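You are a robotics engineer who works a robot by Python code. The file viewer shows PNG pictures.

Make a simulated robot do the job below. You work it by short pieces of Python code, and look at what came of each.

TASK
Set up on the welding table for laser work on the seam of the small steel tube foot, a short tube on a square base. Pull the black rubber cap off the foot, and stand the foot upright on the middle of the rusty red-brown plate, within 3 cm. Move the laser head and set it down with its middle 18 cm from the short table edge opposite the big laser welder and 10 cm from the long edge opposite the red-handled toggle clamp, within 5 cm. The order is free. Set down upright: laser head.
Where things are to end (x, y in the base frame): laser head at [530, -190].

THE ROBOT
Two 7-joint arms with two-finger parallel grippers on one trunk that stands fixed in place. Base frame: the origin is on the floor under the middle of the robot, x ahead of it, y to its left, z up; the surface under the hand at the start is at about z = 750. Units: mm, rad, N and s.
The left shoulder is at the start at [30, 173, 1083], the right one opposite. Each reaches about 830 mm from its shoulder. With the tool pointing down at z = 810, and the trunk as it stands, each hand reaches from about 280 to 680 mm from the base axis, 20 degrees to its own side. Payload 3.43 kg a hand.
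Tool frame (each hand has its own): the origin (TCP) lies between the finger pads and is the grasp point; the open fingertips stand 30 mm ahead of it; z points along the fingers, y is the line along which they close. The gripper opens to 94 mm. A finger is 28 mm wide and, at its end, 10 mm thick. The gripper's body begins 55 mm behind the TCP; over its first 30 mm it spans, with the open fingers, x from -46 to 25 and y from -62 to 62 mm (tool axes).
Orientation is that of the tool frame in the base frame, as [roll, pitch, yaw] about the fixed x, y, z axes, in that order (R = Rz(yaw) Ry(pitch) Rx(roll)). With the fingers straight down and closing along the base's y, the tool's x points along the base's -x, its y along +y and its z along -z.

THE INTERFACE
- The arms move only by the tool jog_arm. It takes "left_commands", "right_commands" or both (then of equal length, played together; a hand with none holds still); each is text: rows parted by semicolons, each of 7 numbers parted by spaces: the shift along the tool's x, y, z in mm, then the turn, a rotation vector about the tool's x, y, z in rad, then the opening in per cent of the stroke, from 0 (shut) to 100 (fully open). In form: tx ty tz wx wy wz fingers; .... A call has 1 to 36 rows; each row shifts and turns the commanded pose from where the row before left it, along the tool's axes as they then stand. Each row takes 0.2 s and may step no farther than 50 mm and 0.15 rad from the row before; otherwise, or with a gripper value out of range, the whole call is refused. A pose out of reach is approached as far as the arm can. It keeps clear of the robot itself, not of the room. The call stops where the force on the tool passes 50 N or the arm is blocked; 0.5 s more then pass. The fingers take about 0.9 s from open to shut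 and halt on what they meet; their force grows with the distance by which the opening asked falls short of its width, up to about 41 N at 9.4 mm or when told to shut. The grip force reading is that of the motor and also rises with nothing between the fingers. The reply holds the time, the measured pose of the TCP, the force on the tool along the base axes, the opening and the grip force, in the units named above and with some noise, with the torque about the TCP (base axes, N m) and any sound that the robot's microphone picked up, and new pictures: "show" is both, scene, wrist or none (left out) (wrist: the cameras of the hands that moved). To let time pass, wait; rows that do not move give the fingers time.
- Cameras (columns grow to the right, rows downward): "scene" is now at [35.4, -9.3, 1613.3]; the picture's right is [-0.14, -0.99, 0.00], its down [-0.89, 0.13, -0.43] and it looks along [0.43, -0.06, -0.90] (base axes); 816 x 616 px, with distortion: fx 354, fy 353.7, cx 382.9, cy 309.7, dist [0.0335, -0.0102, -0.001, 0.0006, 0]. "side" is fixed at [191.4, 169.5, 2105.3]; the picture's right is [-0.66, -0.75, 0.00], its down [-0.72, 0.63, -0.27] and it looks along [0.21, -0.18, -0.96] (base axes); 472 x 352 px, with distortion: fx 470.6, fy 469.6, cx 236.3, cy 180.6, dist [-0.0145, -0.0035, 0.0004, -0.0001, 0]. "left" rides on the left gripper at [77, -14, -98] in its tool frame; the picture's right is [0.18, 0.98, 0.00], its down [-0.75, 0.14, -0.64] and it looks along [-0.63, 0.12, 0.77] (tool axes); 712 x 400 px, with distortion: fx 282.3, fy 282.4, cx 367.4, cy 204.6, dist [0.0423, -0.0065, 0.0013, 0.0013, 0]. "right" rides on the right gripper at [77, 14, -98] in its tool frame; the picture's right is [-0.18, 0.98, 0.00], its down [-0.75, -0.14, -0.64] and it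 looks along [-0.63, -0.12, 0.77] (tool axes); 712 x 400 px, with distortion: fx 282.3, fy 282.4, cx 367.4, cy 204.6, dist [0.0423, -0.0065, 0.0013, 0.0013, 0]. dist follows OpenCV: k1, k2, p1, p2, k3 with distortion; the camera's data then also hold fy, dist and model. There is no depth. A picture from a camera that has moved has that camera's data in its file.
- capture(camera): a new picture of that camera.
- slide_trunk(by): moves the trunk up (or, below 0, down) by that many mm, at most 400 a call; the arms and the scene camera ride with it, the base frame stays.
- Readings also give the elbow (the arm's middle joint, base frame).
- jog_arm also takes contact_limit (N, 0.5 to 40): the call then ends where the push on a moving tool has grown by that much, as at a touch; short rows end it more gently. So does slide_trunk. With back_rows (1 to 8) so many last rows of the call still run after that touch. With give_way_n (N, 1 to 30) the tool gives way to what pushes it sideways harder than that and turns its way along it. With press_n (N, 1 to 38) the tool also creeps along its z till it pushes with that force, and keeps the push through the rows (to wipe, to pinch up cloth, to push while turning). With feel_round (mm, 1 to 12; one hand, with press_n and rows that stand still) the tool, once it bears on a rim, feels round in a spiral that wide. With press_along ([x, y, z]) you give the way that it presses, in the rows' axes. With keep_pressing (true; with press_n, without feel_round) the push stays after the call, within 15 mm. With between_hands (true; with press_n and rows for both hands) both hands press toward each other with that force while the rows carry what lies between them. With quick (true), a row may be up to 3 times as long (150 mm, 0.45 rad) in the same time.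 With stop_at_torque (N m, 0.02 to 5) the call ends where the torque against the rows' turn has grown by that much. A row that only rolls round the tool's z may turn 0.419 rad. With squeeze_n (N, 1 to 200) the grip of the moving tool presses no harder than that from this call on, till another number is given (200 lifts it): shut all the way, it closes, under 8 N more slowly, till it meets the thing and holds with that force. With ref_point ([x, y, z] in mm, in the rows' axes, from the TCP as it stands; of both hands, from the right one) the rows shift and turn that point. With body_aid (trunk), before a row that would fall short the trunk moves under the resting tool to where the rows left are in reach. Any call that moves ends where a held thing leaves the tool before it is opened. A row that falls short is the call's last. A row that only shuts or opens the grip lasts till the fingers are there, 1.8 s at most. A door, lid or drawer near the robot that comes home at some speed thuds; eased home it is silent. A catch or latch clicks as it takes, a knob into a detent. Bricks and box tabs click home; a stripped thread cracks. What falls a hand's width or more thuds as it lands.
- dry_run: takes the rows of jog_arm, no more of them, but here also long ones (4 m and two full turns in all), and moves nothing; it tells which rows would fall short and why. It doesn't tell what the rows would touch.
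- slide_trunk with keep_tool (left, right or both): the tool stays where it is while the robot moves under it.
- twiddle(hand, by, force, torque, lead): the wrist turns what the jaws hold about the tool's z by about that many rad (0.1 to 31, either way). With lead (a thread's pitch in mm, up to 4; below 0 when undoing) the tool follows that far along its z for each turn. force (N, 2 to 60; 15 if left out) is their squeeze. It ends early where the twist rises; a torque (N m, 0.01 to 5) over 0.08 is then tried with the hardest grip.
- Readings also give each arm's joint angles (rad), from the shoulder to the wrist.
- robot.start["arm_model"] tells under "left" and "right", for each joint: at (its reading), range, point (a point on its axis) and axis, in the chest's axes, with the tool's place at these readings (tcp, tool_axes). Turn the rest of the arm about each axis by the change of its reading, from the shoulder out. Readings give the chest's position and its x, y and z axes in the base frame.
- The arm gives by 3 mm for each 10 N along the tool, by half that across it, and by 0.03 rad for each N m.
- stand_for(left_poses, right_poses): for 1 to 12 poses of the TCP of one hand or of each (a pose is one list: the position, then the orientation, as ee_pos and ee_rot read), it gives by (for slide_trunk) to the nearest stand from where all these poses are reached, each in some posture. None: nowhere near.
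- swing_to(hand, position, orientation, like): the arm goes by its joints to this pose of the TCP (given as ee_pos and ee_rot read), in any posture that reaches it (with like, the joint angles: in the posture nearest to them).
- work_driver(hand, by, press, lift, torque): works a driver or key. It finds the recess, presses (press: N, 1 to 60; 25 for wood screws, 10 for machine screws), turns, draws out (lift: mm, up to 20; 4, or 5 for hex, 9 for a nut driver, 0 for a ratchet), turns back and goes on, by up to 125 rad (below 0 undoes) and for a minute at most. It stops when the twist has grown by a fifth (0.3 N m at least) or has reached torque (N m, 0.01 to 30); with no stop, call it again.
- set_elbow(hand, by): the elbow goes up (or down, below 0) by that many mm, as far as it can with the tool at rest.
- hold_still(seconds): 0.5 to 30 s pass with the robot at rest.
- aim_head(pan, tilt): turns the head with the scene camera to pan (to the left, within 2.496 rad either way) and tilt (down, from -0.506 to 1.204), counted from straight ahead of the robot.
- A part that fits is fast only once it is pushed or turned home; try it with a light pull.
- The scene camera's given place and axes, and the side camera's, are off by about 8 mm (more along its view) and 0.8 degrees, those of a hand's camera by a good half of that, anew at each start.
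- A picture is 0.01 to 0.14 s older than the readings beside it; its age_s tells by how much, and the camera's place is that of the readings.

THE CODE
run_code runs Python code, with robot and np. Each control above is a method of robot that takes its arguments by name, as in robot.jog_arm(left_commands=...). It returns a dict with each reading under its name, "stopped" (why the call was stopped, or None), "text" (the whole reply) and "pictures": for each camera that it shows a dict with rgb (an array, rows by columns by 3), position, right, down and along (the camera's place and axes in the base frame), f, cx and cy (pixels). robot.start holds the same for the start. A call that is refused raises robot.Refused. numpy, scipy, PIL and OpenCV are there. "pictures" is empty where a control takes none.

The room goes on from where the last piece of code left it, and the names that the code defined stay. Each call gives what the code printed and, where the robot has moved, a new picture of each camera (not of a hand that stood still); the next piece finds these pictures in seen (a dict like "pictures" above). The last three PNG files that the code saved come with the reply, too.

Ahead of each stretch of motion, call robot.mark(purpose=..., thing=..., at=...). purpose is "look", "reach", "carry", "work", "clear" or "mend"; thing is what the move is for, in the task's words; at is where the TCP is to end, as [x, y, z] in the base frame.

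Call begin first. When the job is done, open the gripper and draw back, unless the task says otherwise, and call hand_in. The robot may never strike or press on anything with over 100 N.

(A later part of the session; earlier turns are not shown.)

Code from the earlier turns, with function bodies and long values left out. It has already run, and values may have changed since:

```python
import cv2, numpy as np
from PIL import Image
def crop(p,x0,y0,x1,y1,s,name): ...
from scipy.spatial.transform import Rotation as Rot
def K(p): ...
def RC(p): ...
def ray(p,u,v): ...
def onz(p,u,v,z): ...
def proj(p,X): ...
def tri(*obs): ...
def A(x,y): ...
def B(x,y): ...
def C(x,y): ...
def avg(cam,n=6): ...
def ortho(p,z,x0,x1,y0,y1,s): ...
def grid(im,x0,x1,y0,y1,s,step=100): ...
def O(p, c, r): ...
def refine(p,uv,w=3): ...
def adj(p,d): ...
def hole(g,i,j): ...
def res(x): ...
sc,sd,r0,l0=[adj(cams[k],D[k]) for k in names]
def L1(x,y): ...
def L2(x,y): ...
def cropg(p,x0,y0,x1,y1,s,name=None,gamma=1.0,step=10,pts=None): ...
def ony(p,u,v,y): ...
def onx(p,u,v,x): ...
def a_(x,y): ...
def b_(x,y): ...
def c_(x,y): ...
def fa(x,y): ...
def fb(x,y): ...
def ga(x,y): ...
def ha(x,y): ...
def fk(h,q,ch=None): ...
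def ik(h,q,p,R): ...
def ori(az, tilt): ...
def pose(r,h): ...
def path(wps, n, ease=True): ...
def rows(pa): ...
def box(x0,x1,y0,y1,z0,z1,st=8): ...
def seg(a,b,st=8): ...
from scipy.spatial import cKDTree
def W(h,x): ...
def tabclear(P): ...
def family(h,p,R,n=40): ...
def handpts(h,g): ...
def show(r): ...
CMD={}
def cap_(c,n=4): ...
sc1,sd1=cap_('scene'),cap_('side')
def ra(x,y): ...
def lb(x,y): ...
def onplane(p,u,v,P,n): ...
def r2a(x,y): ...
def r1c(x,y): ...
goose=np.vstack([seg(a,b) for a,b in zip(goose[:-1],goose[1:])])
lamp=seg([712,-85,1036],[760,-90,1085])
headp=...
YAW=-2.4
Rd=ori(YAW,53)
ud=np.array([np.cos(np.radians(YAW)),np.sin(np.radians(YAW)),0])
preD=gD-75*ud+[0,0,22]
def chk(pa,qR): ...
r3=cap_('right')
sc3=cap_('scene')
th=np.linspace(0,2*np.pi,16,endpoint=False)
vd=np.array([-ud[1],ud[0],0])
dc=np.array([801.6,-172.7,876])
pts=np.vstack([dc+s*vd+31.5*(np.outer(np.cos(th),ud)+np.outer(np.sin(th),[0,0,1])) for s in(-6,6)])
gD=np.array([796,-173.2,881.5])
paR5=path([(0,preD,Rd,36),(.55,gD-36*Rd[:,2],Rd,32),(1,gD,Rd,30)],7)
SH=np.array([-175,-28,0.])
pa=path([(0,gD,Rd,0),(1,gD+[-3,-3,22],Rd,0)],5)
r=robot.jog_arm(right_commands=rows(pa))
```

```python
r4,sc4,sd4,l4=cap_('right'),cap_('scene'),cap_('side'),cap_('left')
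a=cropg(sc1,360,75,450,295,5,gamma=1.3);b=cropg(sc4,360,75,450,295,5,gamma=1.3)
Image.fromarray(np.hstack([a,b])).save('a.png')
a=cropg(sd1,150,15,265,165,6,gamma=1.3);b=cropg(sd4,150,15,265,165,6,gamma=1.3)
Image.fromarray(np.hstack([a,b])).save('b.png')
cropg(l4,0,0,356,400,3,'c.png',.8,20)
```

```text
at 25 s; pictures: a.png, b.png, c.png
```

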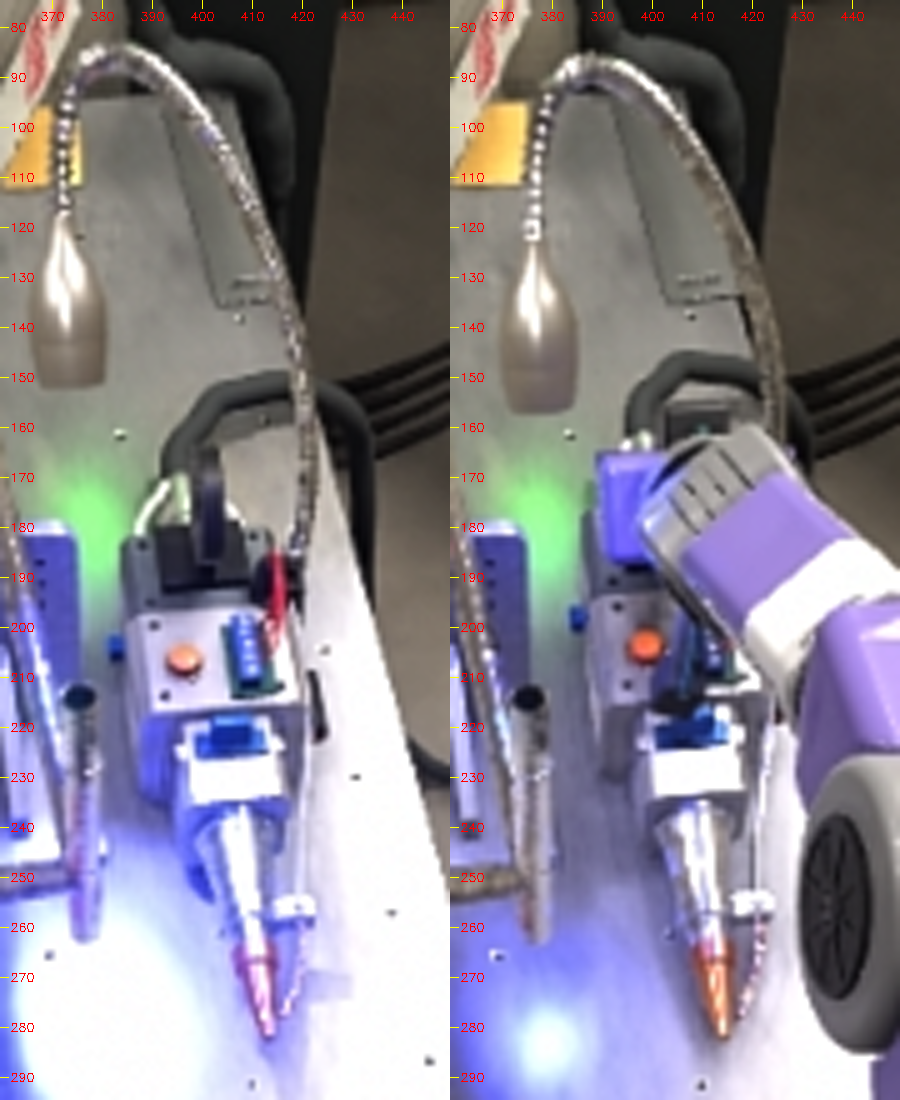

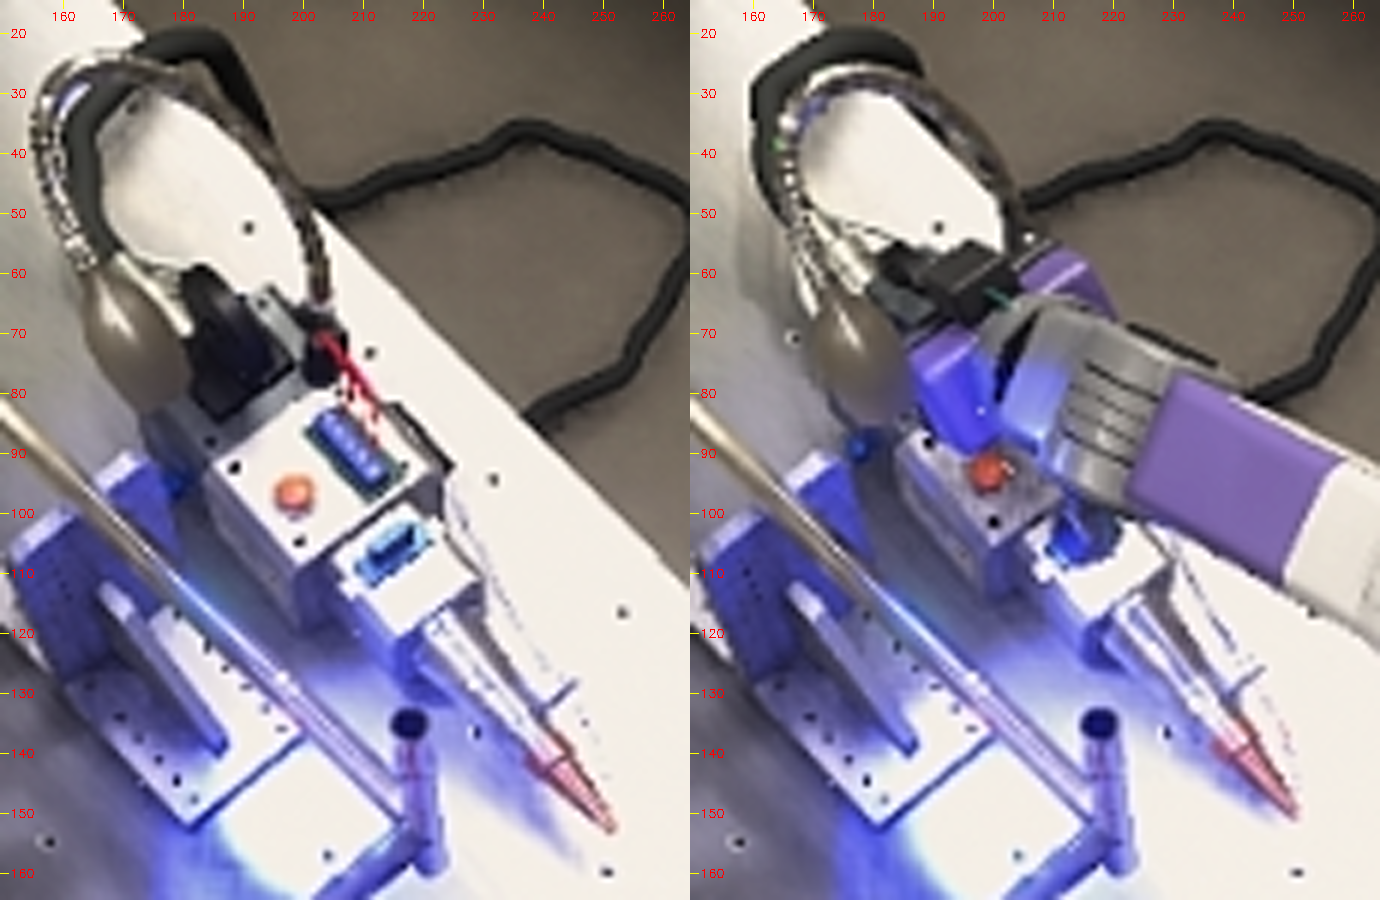

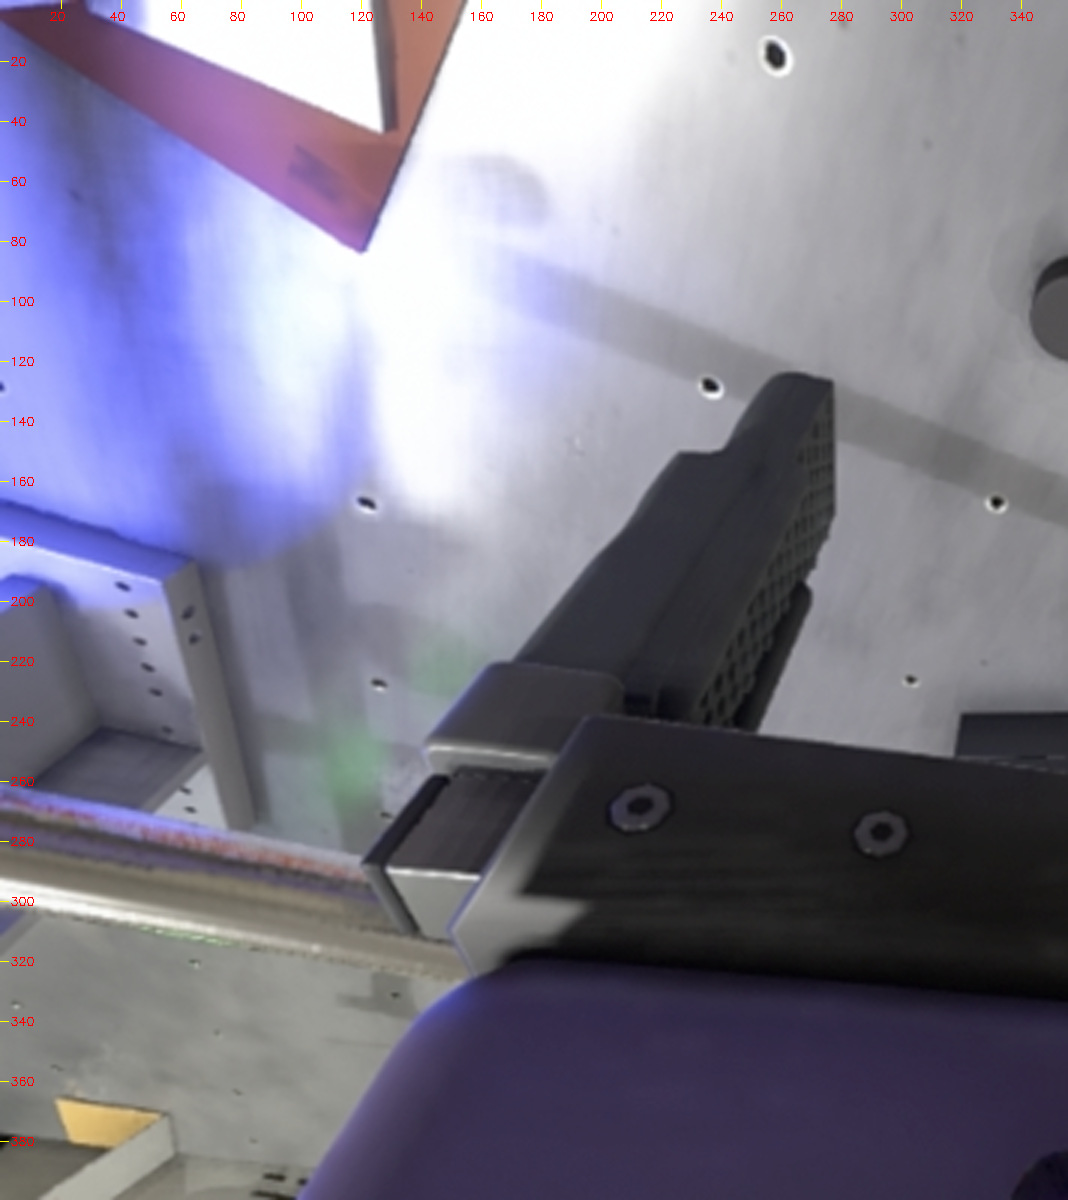

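```python
def sa(p,x,y): return (p,360+(x%450)/5-.5,75+y/5-.5)
def sb(p,x,y): return (p,150+(x%690)/6-.5,15+y/6-.5)
F={'tip':((268,1037),(613,830),(725,1037),(1296,818)),'scrFL':((165,695),(300,541),(627,685),(994,522)),'scrRL':((153,625),(234,468),(617,607),(928,442)),
'btn':((184,658),(294,492),(646,645),(988,472)),'lamp':((68,383),(160,400),(542,410),(878,410)),'blk':((190,797),(397,637),(650,797),(1087,623)),'knob':((116,648),(176,484),(577,617),(860,445))}
P_,Q_=[],[]
for k,(a,b,c,d) in F.items():
    p=tri(sa(sc1,*a),sb(sd1,*b));q=tri(sa(sc4,*c),sb(sd4,*d));print(k,p,q);P_.append(p[0]);Q_.append(q[0])
P_,Q_=np.array(P_),np.array(Q_)
R_,_=Rot.align_vectors(Q_-Q_.mean(0),P_-P_.mean(0));print(np.degrees(R_.as_rotvec()))
T=lambda X:R_.apply(np.array(X)-P_.mean(0))+Q_.mean(0)
print(T([[700,-168,750],[830,-174,750],[642,-166,762],[504,-161,790],[796,-172,882]]).round(1))
print(robot.hold_still(seconds=.5)['text']) if False else None
```

```text
tip (array([ 505.1, -159.9,  790.2]), [0.1, 0.1]) (array([ 517.4, -167.4,  768.9]), [0.6, 0.6])
scrFL (array([ 708.6, -135.9,  830.1]), [0.1, 0.1]) (array([ 715.1, -144. ,  830. ]), [0.2, 0.2])
scrRL (array([ 760.7, -137.3,  829.6]), [0.1, 0.1]) (array([ 767.7, -146.5,  835.1]), [0.1, 0.1])
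btn (array([ 728.3, -149.6,  835.8]), [0.1, 0.1]) (array([ 733.8, -157.2,  839.2]), [0.1, 0.1])
lamp (array([ 710.8,  -85.2, 1039.2]), [1.5, 1.5]) (array([ 705. ,  -94.6, 1028.2]), [2.5, 2.5])
blk (array([ 640., -139.,  826.]), [0.1, 0.1]) (array([ 650.6, -147.2,  812. ]), [0.3, 0.3])
knob (array([ 799.1, -122.2,  772.7]), [0.9, 0.9]) (array([ 813.7, -131.6,  782.2]), [1.2, 1.2])
[-0.36354186 -5.45148077 -0.66823351]
[[ 715.9 -177.2  747.3]
 [ 845.3 -184.7  759.7]
 [ 657.1 -174.5  753.7]
 [ 517.1 -167.7  768.4]
 [ 798.9 -181.4  887.8]]
at 25 s; pictures: none, as the robot has not moved
```

```python
pa=path([(0,CMD['right'][0],Rd,0),(1,gD+[-6,-8,40],Rd,0)],4)
r=robot.jog_arm(right_commands=rows(pa));CMD['right']=pa[-1]
print(r['text'])
r5,sc5,sd5=cap_('right',2),cap_('scene',3),cap_('side',3)
a=cropg(sc4,360,75,450,295,5,gamma=1.3);b=cropg(sc5,360,75,450,295,5,gamma=1.3)
Image.fromarray(np.hstack([a,b])).save('a.png')
a=cropg(sd4,150,15,265,165,6,gamma=1.3);b=cropg(sd5,150,15,265,165,6,gamma=1.3)
Image.fromarray(np.hstack([a,b])).save('b.png')
```

```text
time_s: 27.1
left_ee_pos: [409.2, 248.3, 905.2]
left_ee_rot: [-3.137, 0.0, -2.878]
left_wrist_force: [0.0, -0.2, 0.0]
left_moment: [0.01, -0.01, 0.01]
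left_width: 94.1
left_grip_force: 0.1
left_joint angles: [0.066, 0.471, -0.115, 2.039, -0.503, 0.634, 0.503]
left_elbow: [204.5, 280.5, 1328.6]
right_ee_pos: [790.6, -180.3, 921.1]
right_ee_rot: [3.141, 0.916, 3.101]
right_wrist_force: [0.1, -0.3, -24.3]
right_moment: [0.03, -0.4, -0.06]
right_width: 16.2
right_grip_force: 41.2
right_joint angles: [-0.052, 1.236, -0.188, 0.833, -0.73, 0.195, 0.602]
right_elbow: [347.0, -191.9, 1155.9]
right joints allow a turn about the tool's z of: [3.665, -3.84]
trunk travel left (down, up): [-200.0, 210.0]
chest position: [1.8, -0.0, 1083.4]
chest axes: [[1.0, 0.0, -0.0025], [0.0, 1.0, 0.0005], [0.0025, -0.0005, 1.0]]
head pan, tilt: [-0.141, 1.122]
at 27 s; pictures: scene, right, side, a.png, b.png
```

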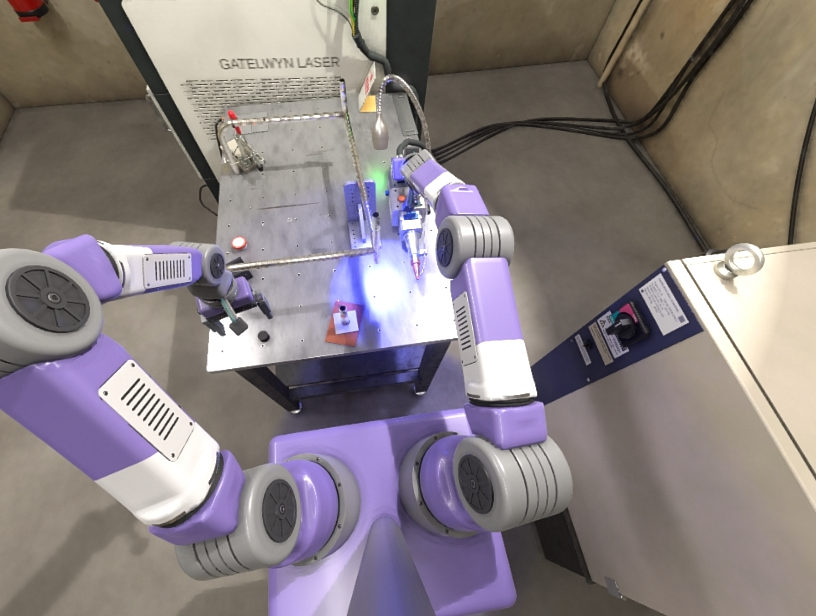

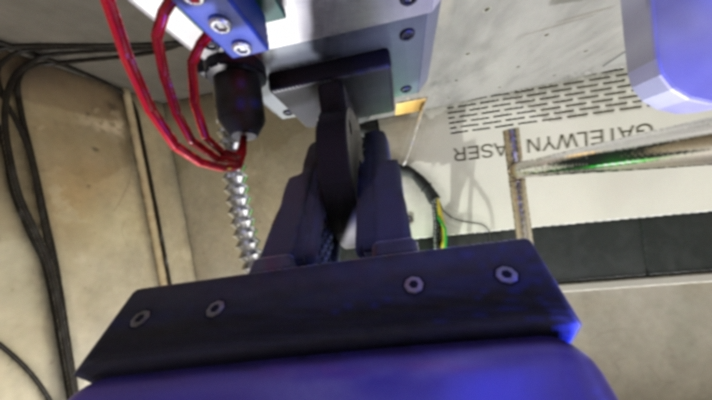

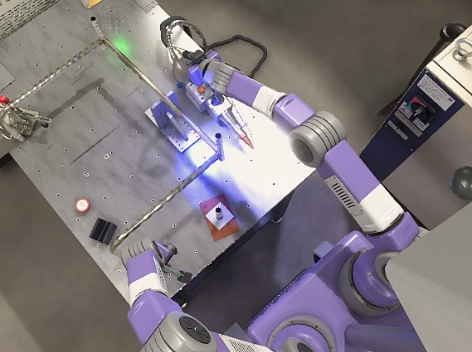

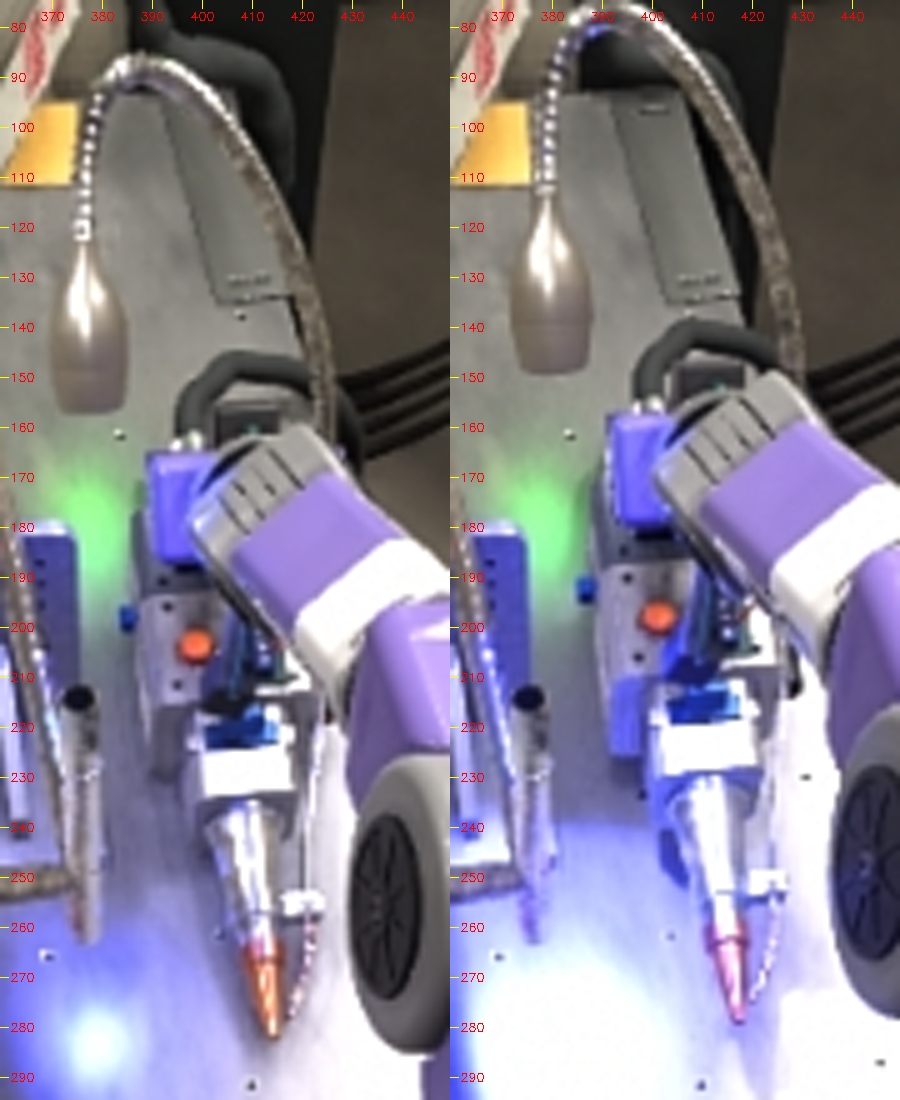

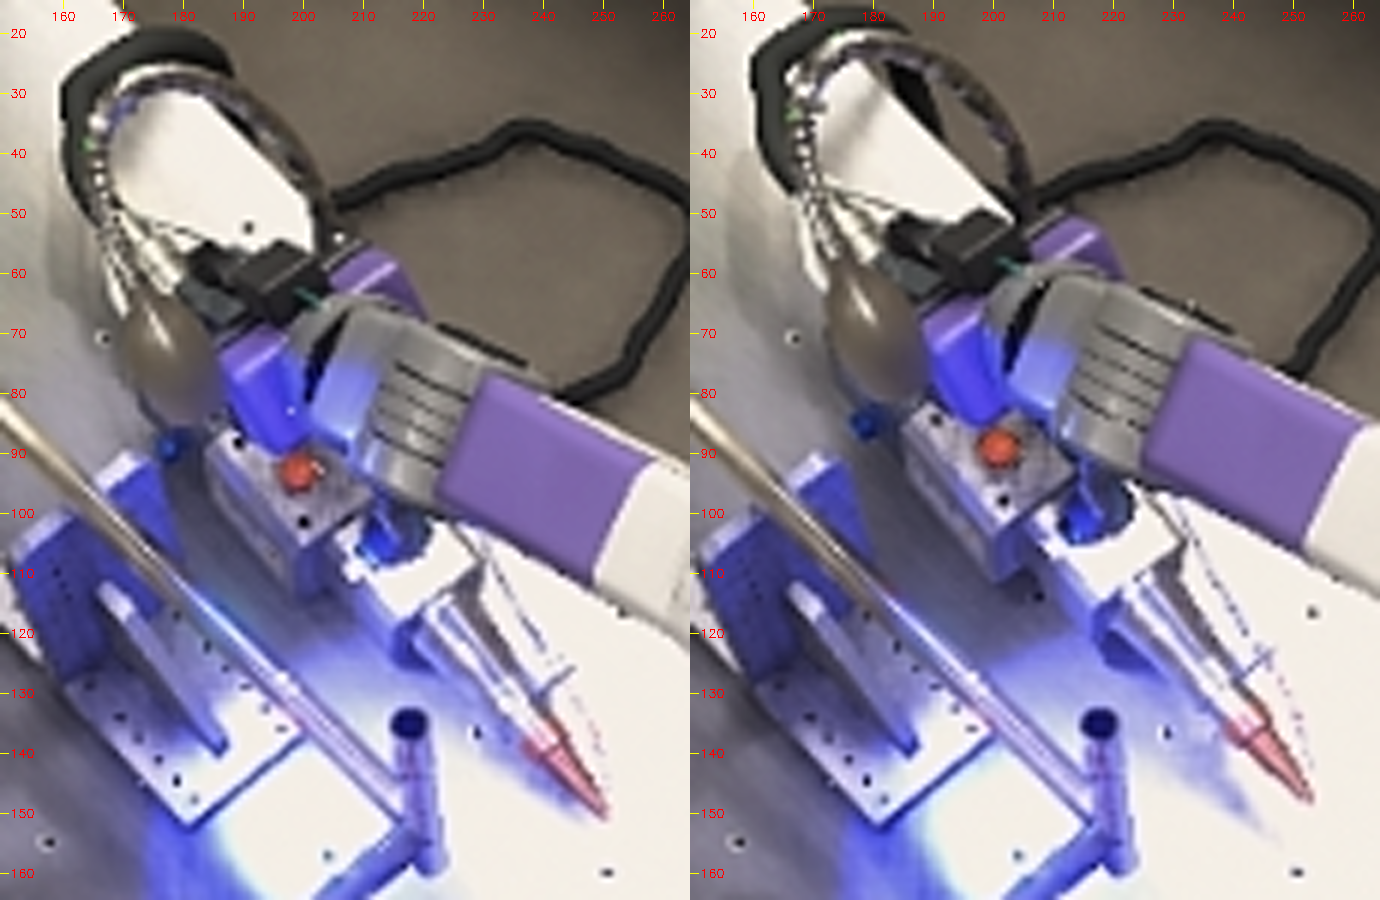

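```python
pF=np.array([596.5,-195.5,882.])
pT=pF+[-12,0,20]
p_=CMD['right'][0]
pa=path([(0,p_,Rd,0),(.35,[718,-193,922],Rd,0),(.75,[615,-196,918],Rd,0),(1,pT,Rd,0)],14)
d=robot.dry_run(right_commands=rows(pa))['text'];print(d)
if d.startswith('every row'):
    robot.mark(purpose='carry',thing='laser head',at=[float(v) for v in pF.round()])
    r=robot.jog_arm(right_commands=rows(pa));CMD['right']=pa[-1]
    print(r['text'])
    r6,sc6,sd6=cap_('right',2),cap_('scene',3),cap_('side',3)
    cropg(sc6,350,120,490,370,5,'a.png',gamma=1.3)
    cropg(sd6,180,50,330,220,7,'b.png',gamma=1.3)
```

```text
every row is in reach
time_s: 31.4
left_ee_pos: [408.8, 248.2, 905.4]
left_ee_rot: [-3.137, 0.0, -2.878]
left_wrist_force: [0.5, 0.6, 0.6]
left_moment: [0.05, -0.01, 0.0]
left_width: 94.1
left_grip_force: 0.0
left_joint angles: [0.066, 0.473, -0.115, 2.039, -0.503, 0.632, 0.504]
left_elbow: [209.0, 277.8, 1335.5]
right_ee_pos: [584.6, -196.5, 899.6]
right_ee_rot: [3.141, 0.924, 3.098]
right_wrist_force: [0.9, -0.3, -24.4]
right_moment: [0.08, -0.39, -0.04]
right_width: 16.2
right_grip_force: 41.3
right_joint angles: [-0.658, 1.08, -0.972, 2.005, -0.361, -0.639, 0.721]
right_elbow: [281.5, -72.9, 1259.9]
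right joints allow a turn about the tool's z of: [5.411, -4.887]
trunk travel left (down, up): [-200.0, 210.0]
chest position: [1.7, 0.0, 1083.6]
chest axes: [[1.0, 0.0, -0.0019], [0.0, 1.0, 0.0006], [0.0019, -0.0006, 1.0]]
head pan, tilt: [-0.141, 1.122]
at 32 s; pictures: scene, right, side, a.png, b.png
```

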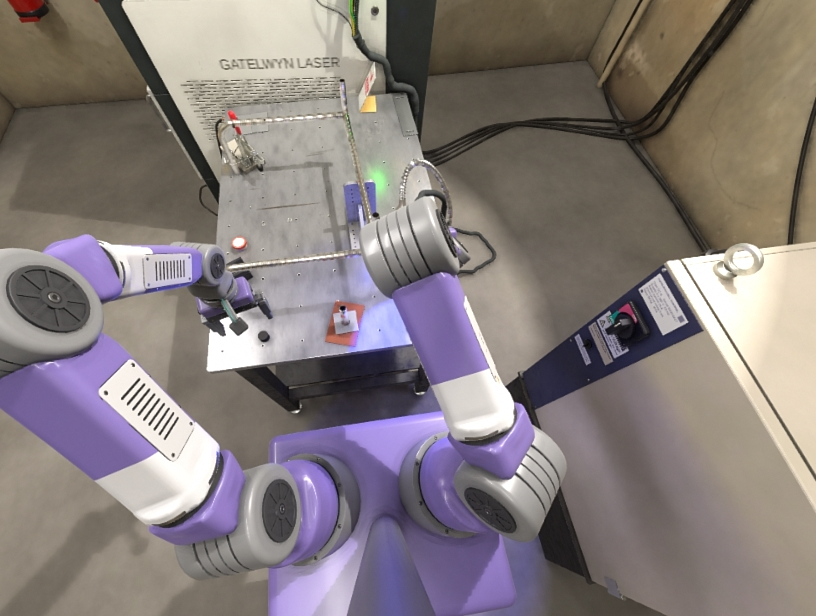

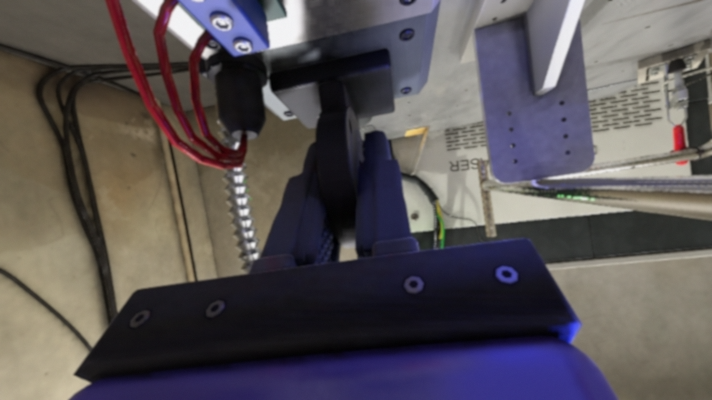

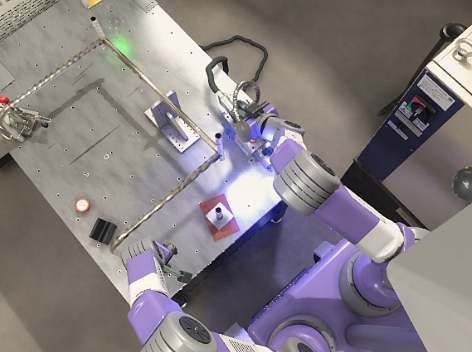

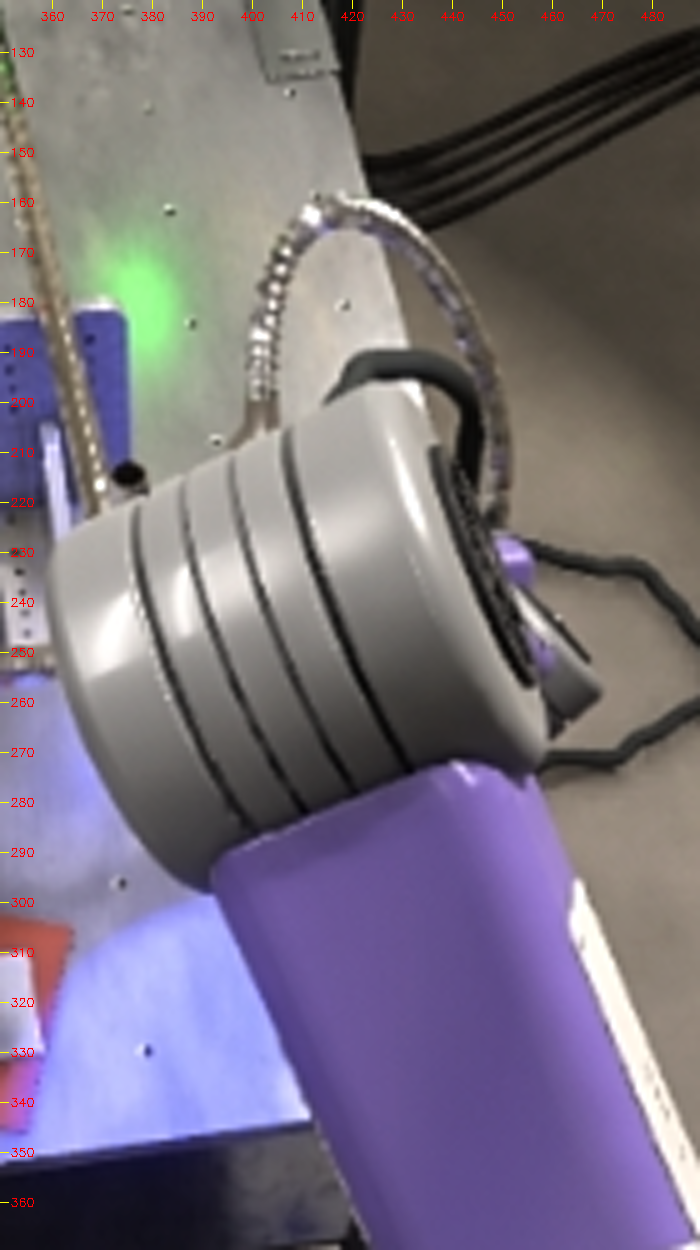

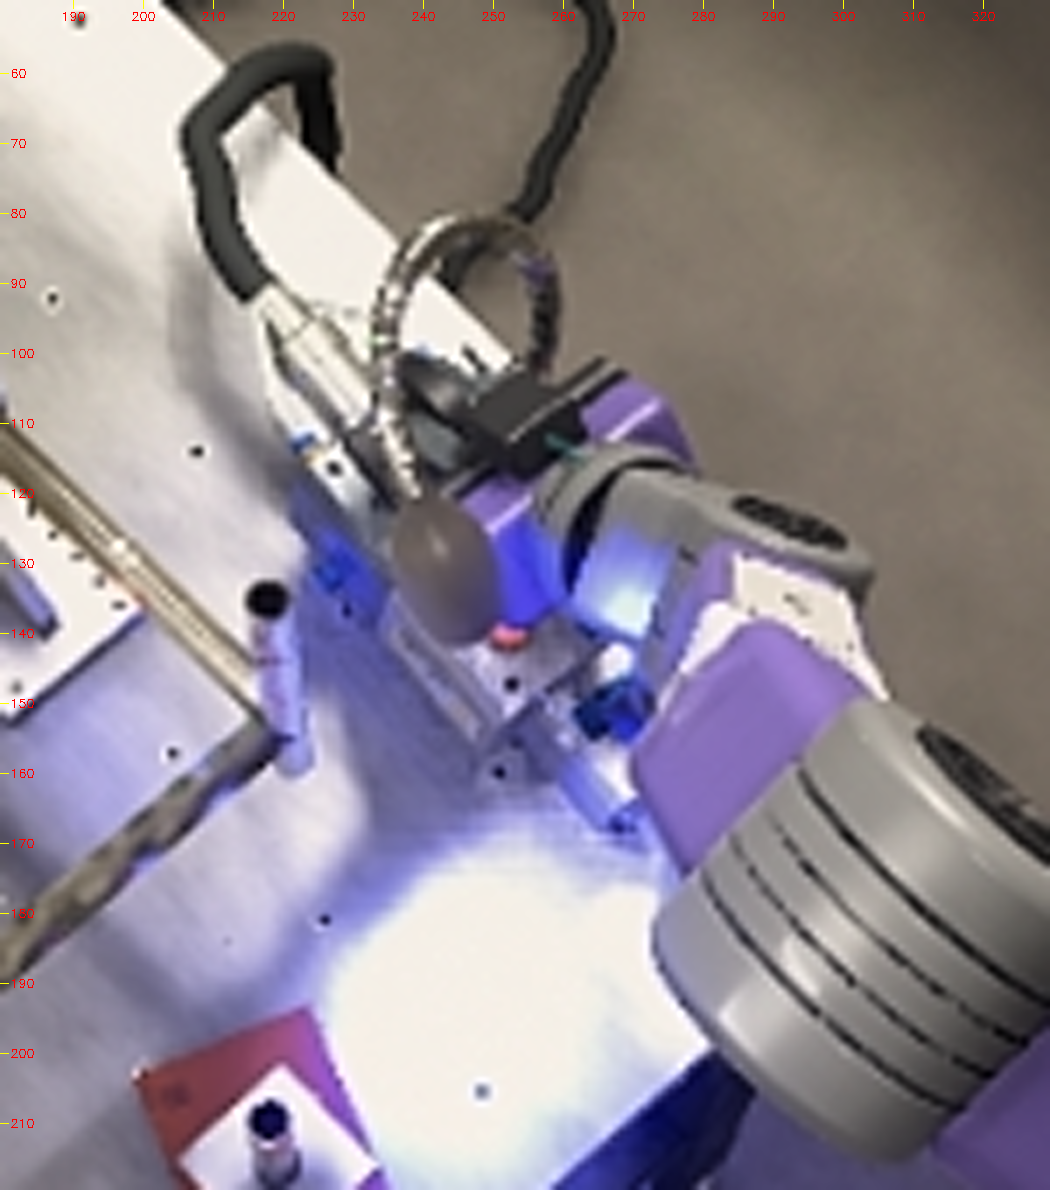

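```python
pa=[(pT+[0,0,-z],Rd,0) for z in(0,4,8,11,13,15,17)]
r=robot.jog_arm(right_commands=rows(pa),contact_limit=4)
print(r['text'])
```

```text
time_s: 32.9
left_ee_pos: [409.1, 248.3, 906.1]
left_ee_rot: [-3.137, 0.0, -2.878]
left_wrist_force: [0.1, -0.1, -0.3]
left_moment: [0.01, -0.01, 0.01]
left_width: 94.1
left_grip_force: 0.0
left_joint angles: [0.066, 0.473, -0.115, 2.039, -0.503, 0.632, 0.504]
left_elbow: [209.0, 277.8, 1335.5]
right_ee_pos: [584.3, -196.0, 897.1]
right_ee_rot: [3.141, 0.921, 3.098]
right_wrist_force: [0.1, -0.3, -24.5]
right_moment: [0.08, -0.4, -0.05]
right_width: 16.2
right_grip_force: 41.1
right_joint angles: [-0.651, 1.087, -0.969, 2.004, -0.356, -0.646, 0.717]
right_elbow: [282.7, -74.5, 1259.1]
right joints allow a turn about the tool's z of: [5.411, -4.887]
trunk travel left (down, up): [-201.0, 209.0]
chest position: [1.5, 0.0, 1083.6]
chest axes: [[1.0, 0.0, -0.0017], [0.0, 1.0, 0.0006], [0.0017, -0.0006, 1.0]]
head pan, tilt: [-0.141, 1.122]
stopped in row 3 (right hand): the force on the tool changed by as much as was asked; the commanded pose now lies on the row's line, as far along as the tool got
at 33 s; pictures: scene, right, side
```

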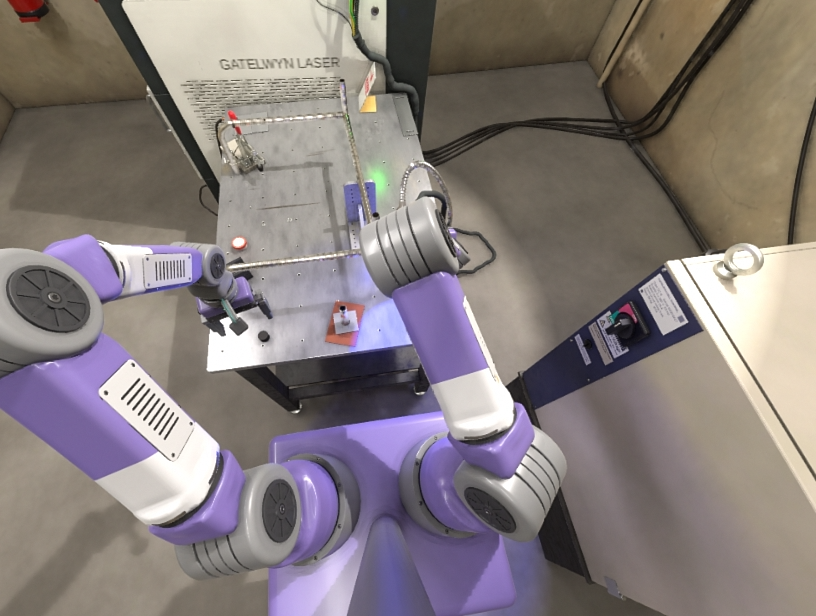

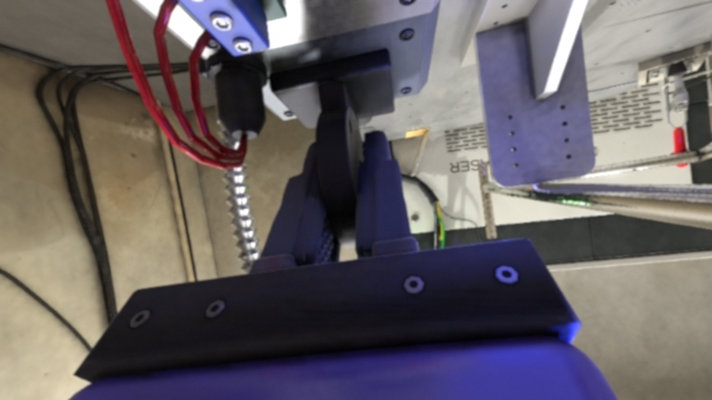

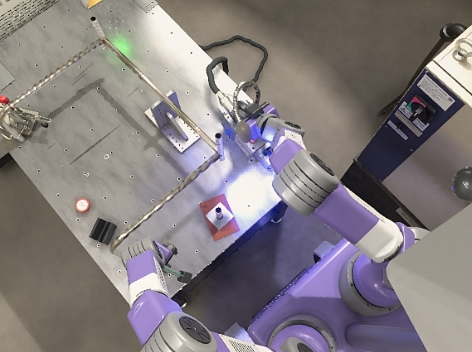

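```python
pm,_=pose(r,'right')
pa=[(pm,Rd,0),(pm+[0,0,-2.5],Rd,0),(pm+[0,0,-5],Rd,0)]
for s in(.2,.4,.6,.8,1):
    pa.append((pm+[13*s,-.5*s,-5-12*s],ori(YAW,53-5.5*s),0))
pa+=[pa[-1]]
r=robot.jog_arm(right_commands=rows(pa));CMD['right']=pa[-1]
print(r['text'])
```

```text
time_s: 34.5
left_ee_pos: [407.5, 247.6, 904.9]
left_ee_rot: [-3.137, 0.002, -2.878]
left_wrist_force: [0.1, 0.3, -0.6]
left_moment: [0.01, 0.0, 0.0]
left_width: 94.1
left_grip_force: 0.0
left_joint angles: [0.066, 0.473, -0.115, 2.04, -0.504, 0.63, 0.504]
left_elbow: [209.0, 277.8, 1335.5]
right_ee_pos: [600.5, -195.5, 885.7]
right_ee_rot: [-3.139, 0.814, 3.103]
right_wrist_force: [4.5, -1.7, -4.6]
right_moment: [0.06, 0.33, -0.01]
right_width: 16.2
right_grip_force: 40.8
right_joint angles: [-0.562, 1.04, -0.873, 1.876, -0.513, -0.449, 0.778]
right_elbow: [290.1, -98.6, 1263.1]
right joints allow a turn about the tool's z of: [5.585, -5.061]
trunk travel left (down, up): [-201.0, 209.0]
chest position: [0.8, 0.0, 1083.4]
chest axes: [[1.0, 0.0, -0.0009], [0.0, 1.0, 0.0003], [0.0009, -0.0003, 1.0]]
head pan, tilt: [-0.141, 1.122]
at 35 s; pictures: scene, right, side
```

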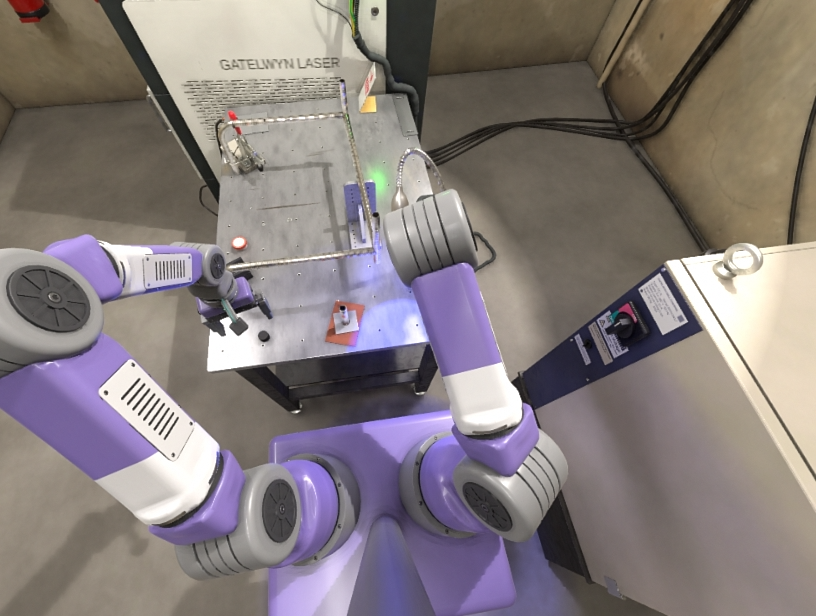

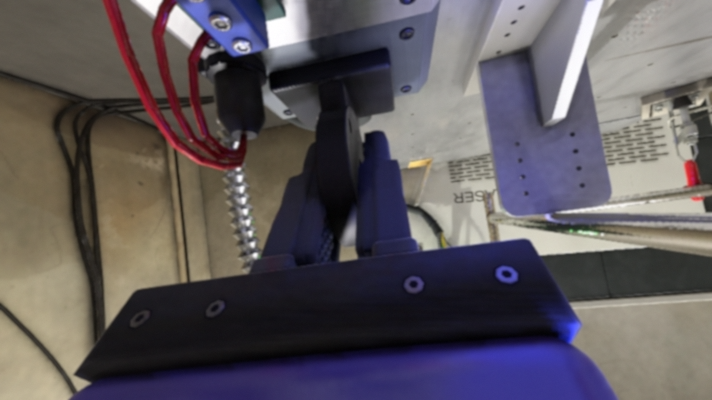

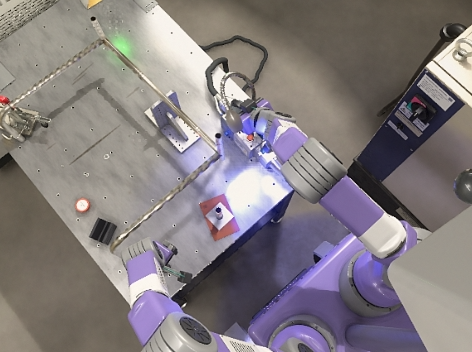

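```python
r7,sc7,sd7=cap_('right',3),cap_('scene',3),cap_('side',4)
off=np.array([-196,-25,0])
known=np.array([(708.8,-135.8,829.5),(760.8,-137.5,829.3),(780.3,-138.6,828),(823.5,-140.6,828.9),(822.5,-206.9,827),(728.4,-149.5,836),(914.3,-175,791)])
cropg(sd7,200,75,300,180,10,'a.png',gamma=1.2,pts=known+off)
cropg(r7,250,0,450,150,5,'b.png',gamma=.7,pts=known+off)
```

```text
at 35 s; pictures: a.png, b.png
```

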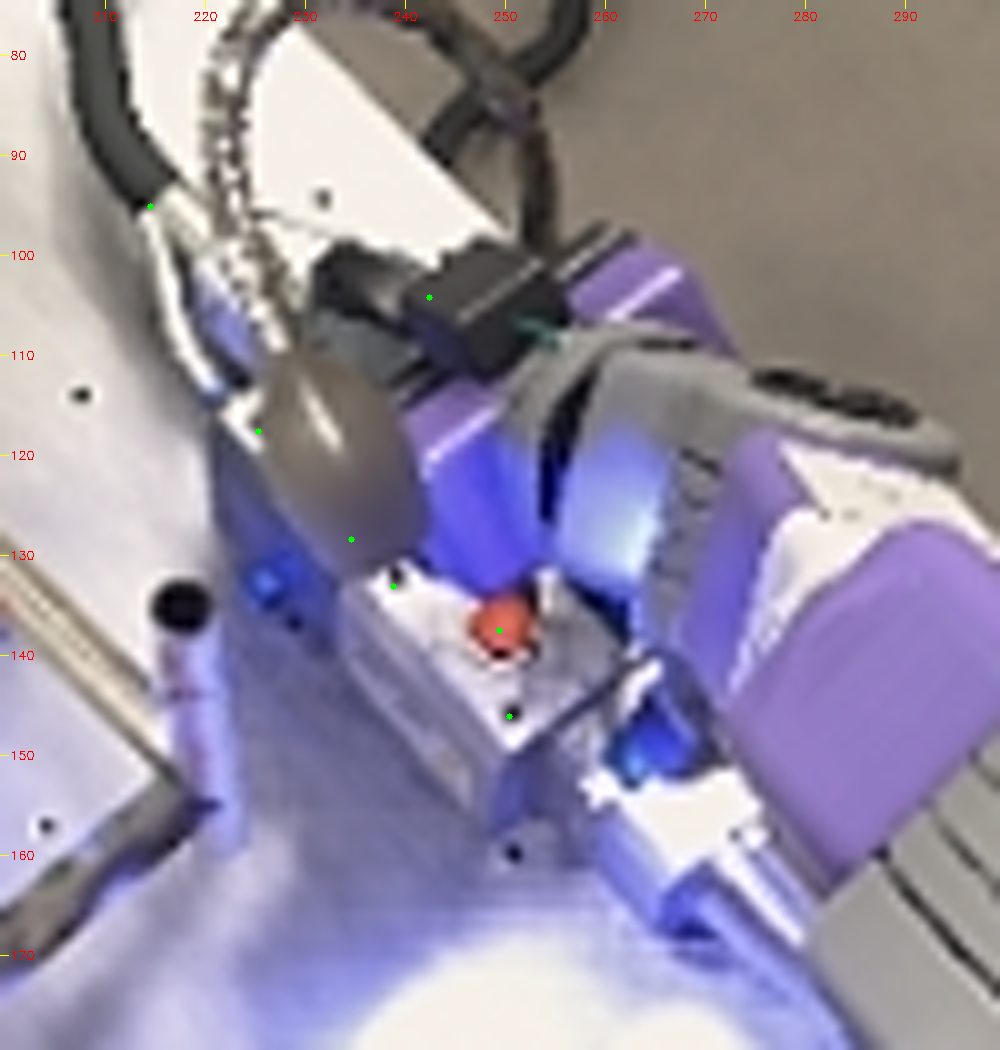

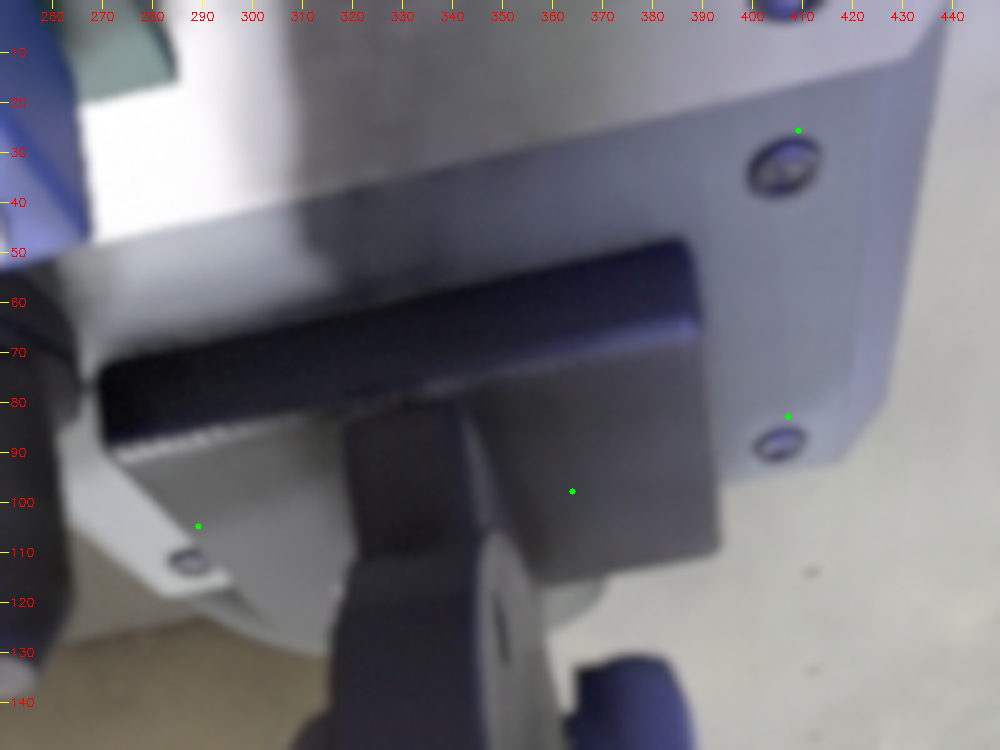

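```python
off=np.array([-195,-26,0])
TG,TL,TH=cKDTree(goose+off),cKDTree(lamp+off),cKDTree(headp+off)
pc0,Rc0,_=CMD['right']
pE=np.array([455,-245,965.]);RE=ori(-5,32)
pa=path([(0,pc0,Rc0,32),(.33,pc0-46*Rc0[:,2],Rc0,34),(.62,[515,-207,935],ori(YAW,43),65),(1,pE,RE,100)],10)
q=chk(pa,r['right_joint angles'])
full=[CMD['right']]+pa
d=robot.dry_run(right_commands=rows(full))['text'];print(d)
if d.startswith('every row'):
    robot.mark(purpose='clear',thing='laser head',at=[float(v) for v in pE])
    r=robot.jog_arm(right_commands=rows(full));CMD['right']=pa[-1]
    print(r['text'])
```

```text
[ 597. -196.  880.] frame 55 arm 90 foot 188 goose 11 lamp 21 head 3 [-0.56  1.07 -0.89  1.88 -0.48 -0.49  0.77] [ 292.  -94. 1257.] 0.0
[ 593. -196.  886.] frame 55 arm 92 foot 188 goose 12 lamp 22 head 0 [-0.58  1.05 -0.89  1.91 -0.48 -0.49  0.77] [ 287.  -94. 1263.] 0.0
[ 585. -195.  894.] frame 54 arm 97 foot 188 goose 16 lamp 26 head 2 [-0.6   1.02 -0.91  1.95 -0.48 -0.49  0.76] [ 280.  -93. 1272.] 0.0
[ 573. -195.  904.] frame 55 arm 104 foot 189 goose 19 lamp 22 head 12 [-0.64  0.99 -0.93  2.   -0.48 -0.5   0.75] [ 271.  -92. 1283.] 0.0
[ 557. -195.  915.] frame 55 arm 116 foot 191 goose 22 lamp 18 head 24 [-0.68  0.94 -0.96  2.07 -0.49 -0.51  0.73] [ 260.  -92. 1296.] 0.0
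[ 536. -200.  925.] frame 61 arm 133 foot 194 goose 36 lamp 15 head 45 [-0.71  0.87 -0.98  2.13 -0.53 -0.48  0.72] [ 245. -102. 1315.] 0.0
[ 514. -207.  936.] frame 71 arm 152 foot 203 goose 59 lamp 23 head 58 [-0.73  0.78 -0.99  2.19 -0.6  -0.42  0.72] [ 228. -118. 1333.] 0.0
[ 495. -216.  945.] frame 84 arm 170 foot 213 goose 80 lamp 33 head 71 [-0.73  0.68 -1.    2.23 -0.67 -0.34  0.72] [ 211. -138. 1350.] 0.0
[ 478. -227.  954.] frame 99 arm 187 foot 219 goose 101 lamp 46 head 77 [-0.72  0.58 -0.98  2.25 -0.75 -0.23  0.73] [ 193. -163. 1363.] 0.0
[ 464. -237.  960.] frame 110 arm 200 foot 226 goose 119 lamp 59 head 84 [-0.68  0.48 -0.93  2.26 -0.82 -0.12  0.75] [ 177. -189. 1372.] 0.0
[ 455. -245.  965.] frame 119 arm 210 foot 231 goose 125 lamp 69 head 89 [-0.62  0.4  -0.86  2.26 -0.86 -0.02  0.76] [ 165. -211. 1376.] 0.0
every row is in reach
time_s: 39.4
left_ee_pos: [408.9, 248.1, 906.7]
left_ee_rot: [-3.137, 0.002, -2.878]
left_wrist_force: [0.5, 0.4, -0.1]
left_moment: [0.0, 0.0, -0.01]
left_width: 94.1
left_grip_force: 0.0
left_joint angles: [0.066, 0.473, -0.115, 2.039, -0.504, 0.63, 0.504]
left_elbow: [209.0, 277.8, 1335.5]
right_ee_pos: [457.3, -244.6, 965.6]
right_ee_rot: [3.139, 0.552, 3.053]
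right_wrist_force: [0.3, 0.4, -0.3]
right_moment: [-0.01, 0.03, 0.02]
right_width: 94.0
right_grip_force: 0.1
right_joint angles: [-0.611, 0.405, -0.841, 2.257, -0.819, -0.014, 0.717]
right_elbow: [167.7, -212.0, 1375.5]
right joints allow a turn about the tool's z of: [4.538, -4.538]
trunk travel left (down, up): [-201.0, 209.0]
chest position: [-0.1, 0.6, 1084.3]
chest axes: [[1.0, 0.0, 0.0], [0.0, 1.0, 0.0], [0.0, 0.0, 1.0]]
head pan, tilt: [-0.141, 1.122]
at 39 s; pictures: scene, right, side
```

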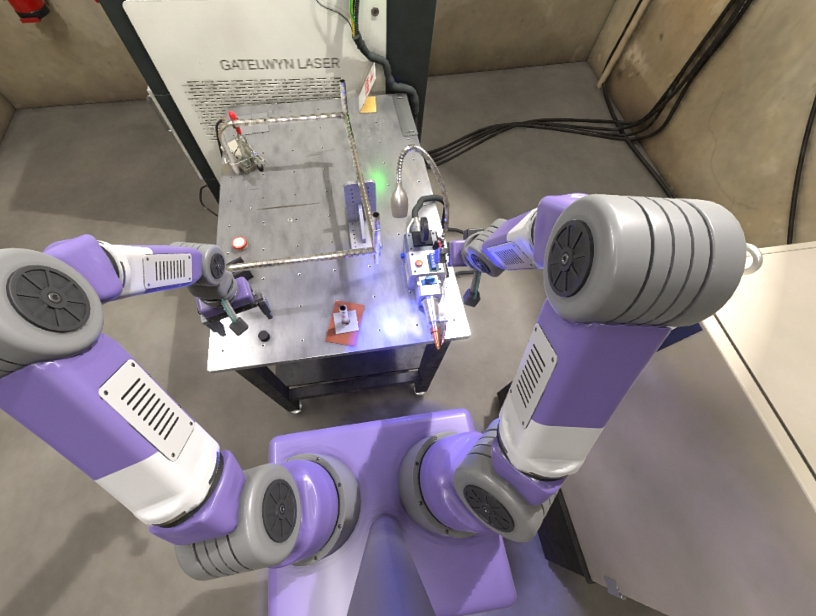

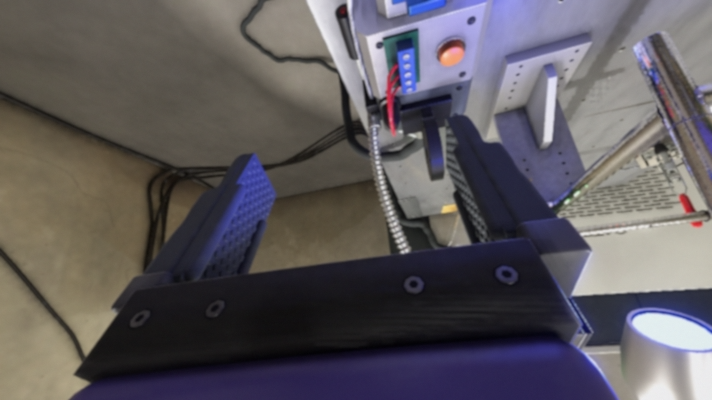

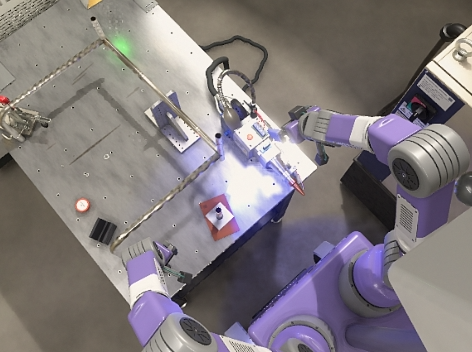

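```python
sc8,sd8=cap_('scene',5),cap_('side',5)
kk=np.vstack([known,[504.5,-160.6,791.5]])+off
a=cropg(sc8,310,140,480,365,5,gamma=1.3,pts=np.vstack([kk,[431.5,33,756]]))
Image.fromarray(a).save('a.png')
cropg(sd8,190,70,325,245,6,'b.png',gamma=1.3,pts=np.vstack([kk,[431.5,33,756]]))
o=[grid(ortho(p,750,280,1200,-350,450,1),280,1200,-350,450,1) for p in (sd,sd8)]
Image.fromarray(np.hstack(o)).save('c.png')
print('middle of full length',((np.array([504.5,-160.6])+[914.3,-175])/2+off[:2]),'middle of body',np.array([764,-171])+off[:2])
```

```text
middle of full length [ 514.4 -193.8] middle of body [ 569 -197]
at 39 s; pictures: a.png, b.png, c.png
```

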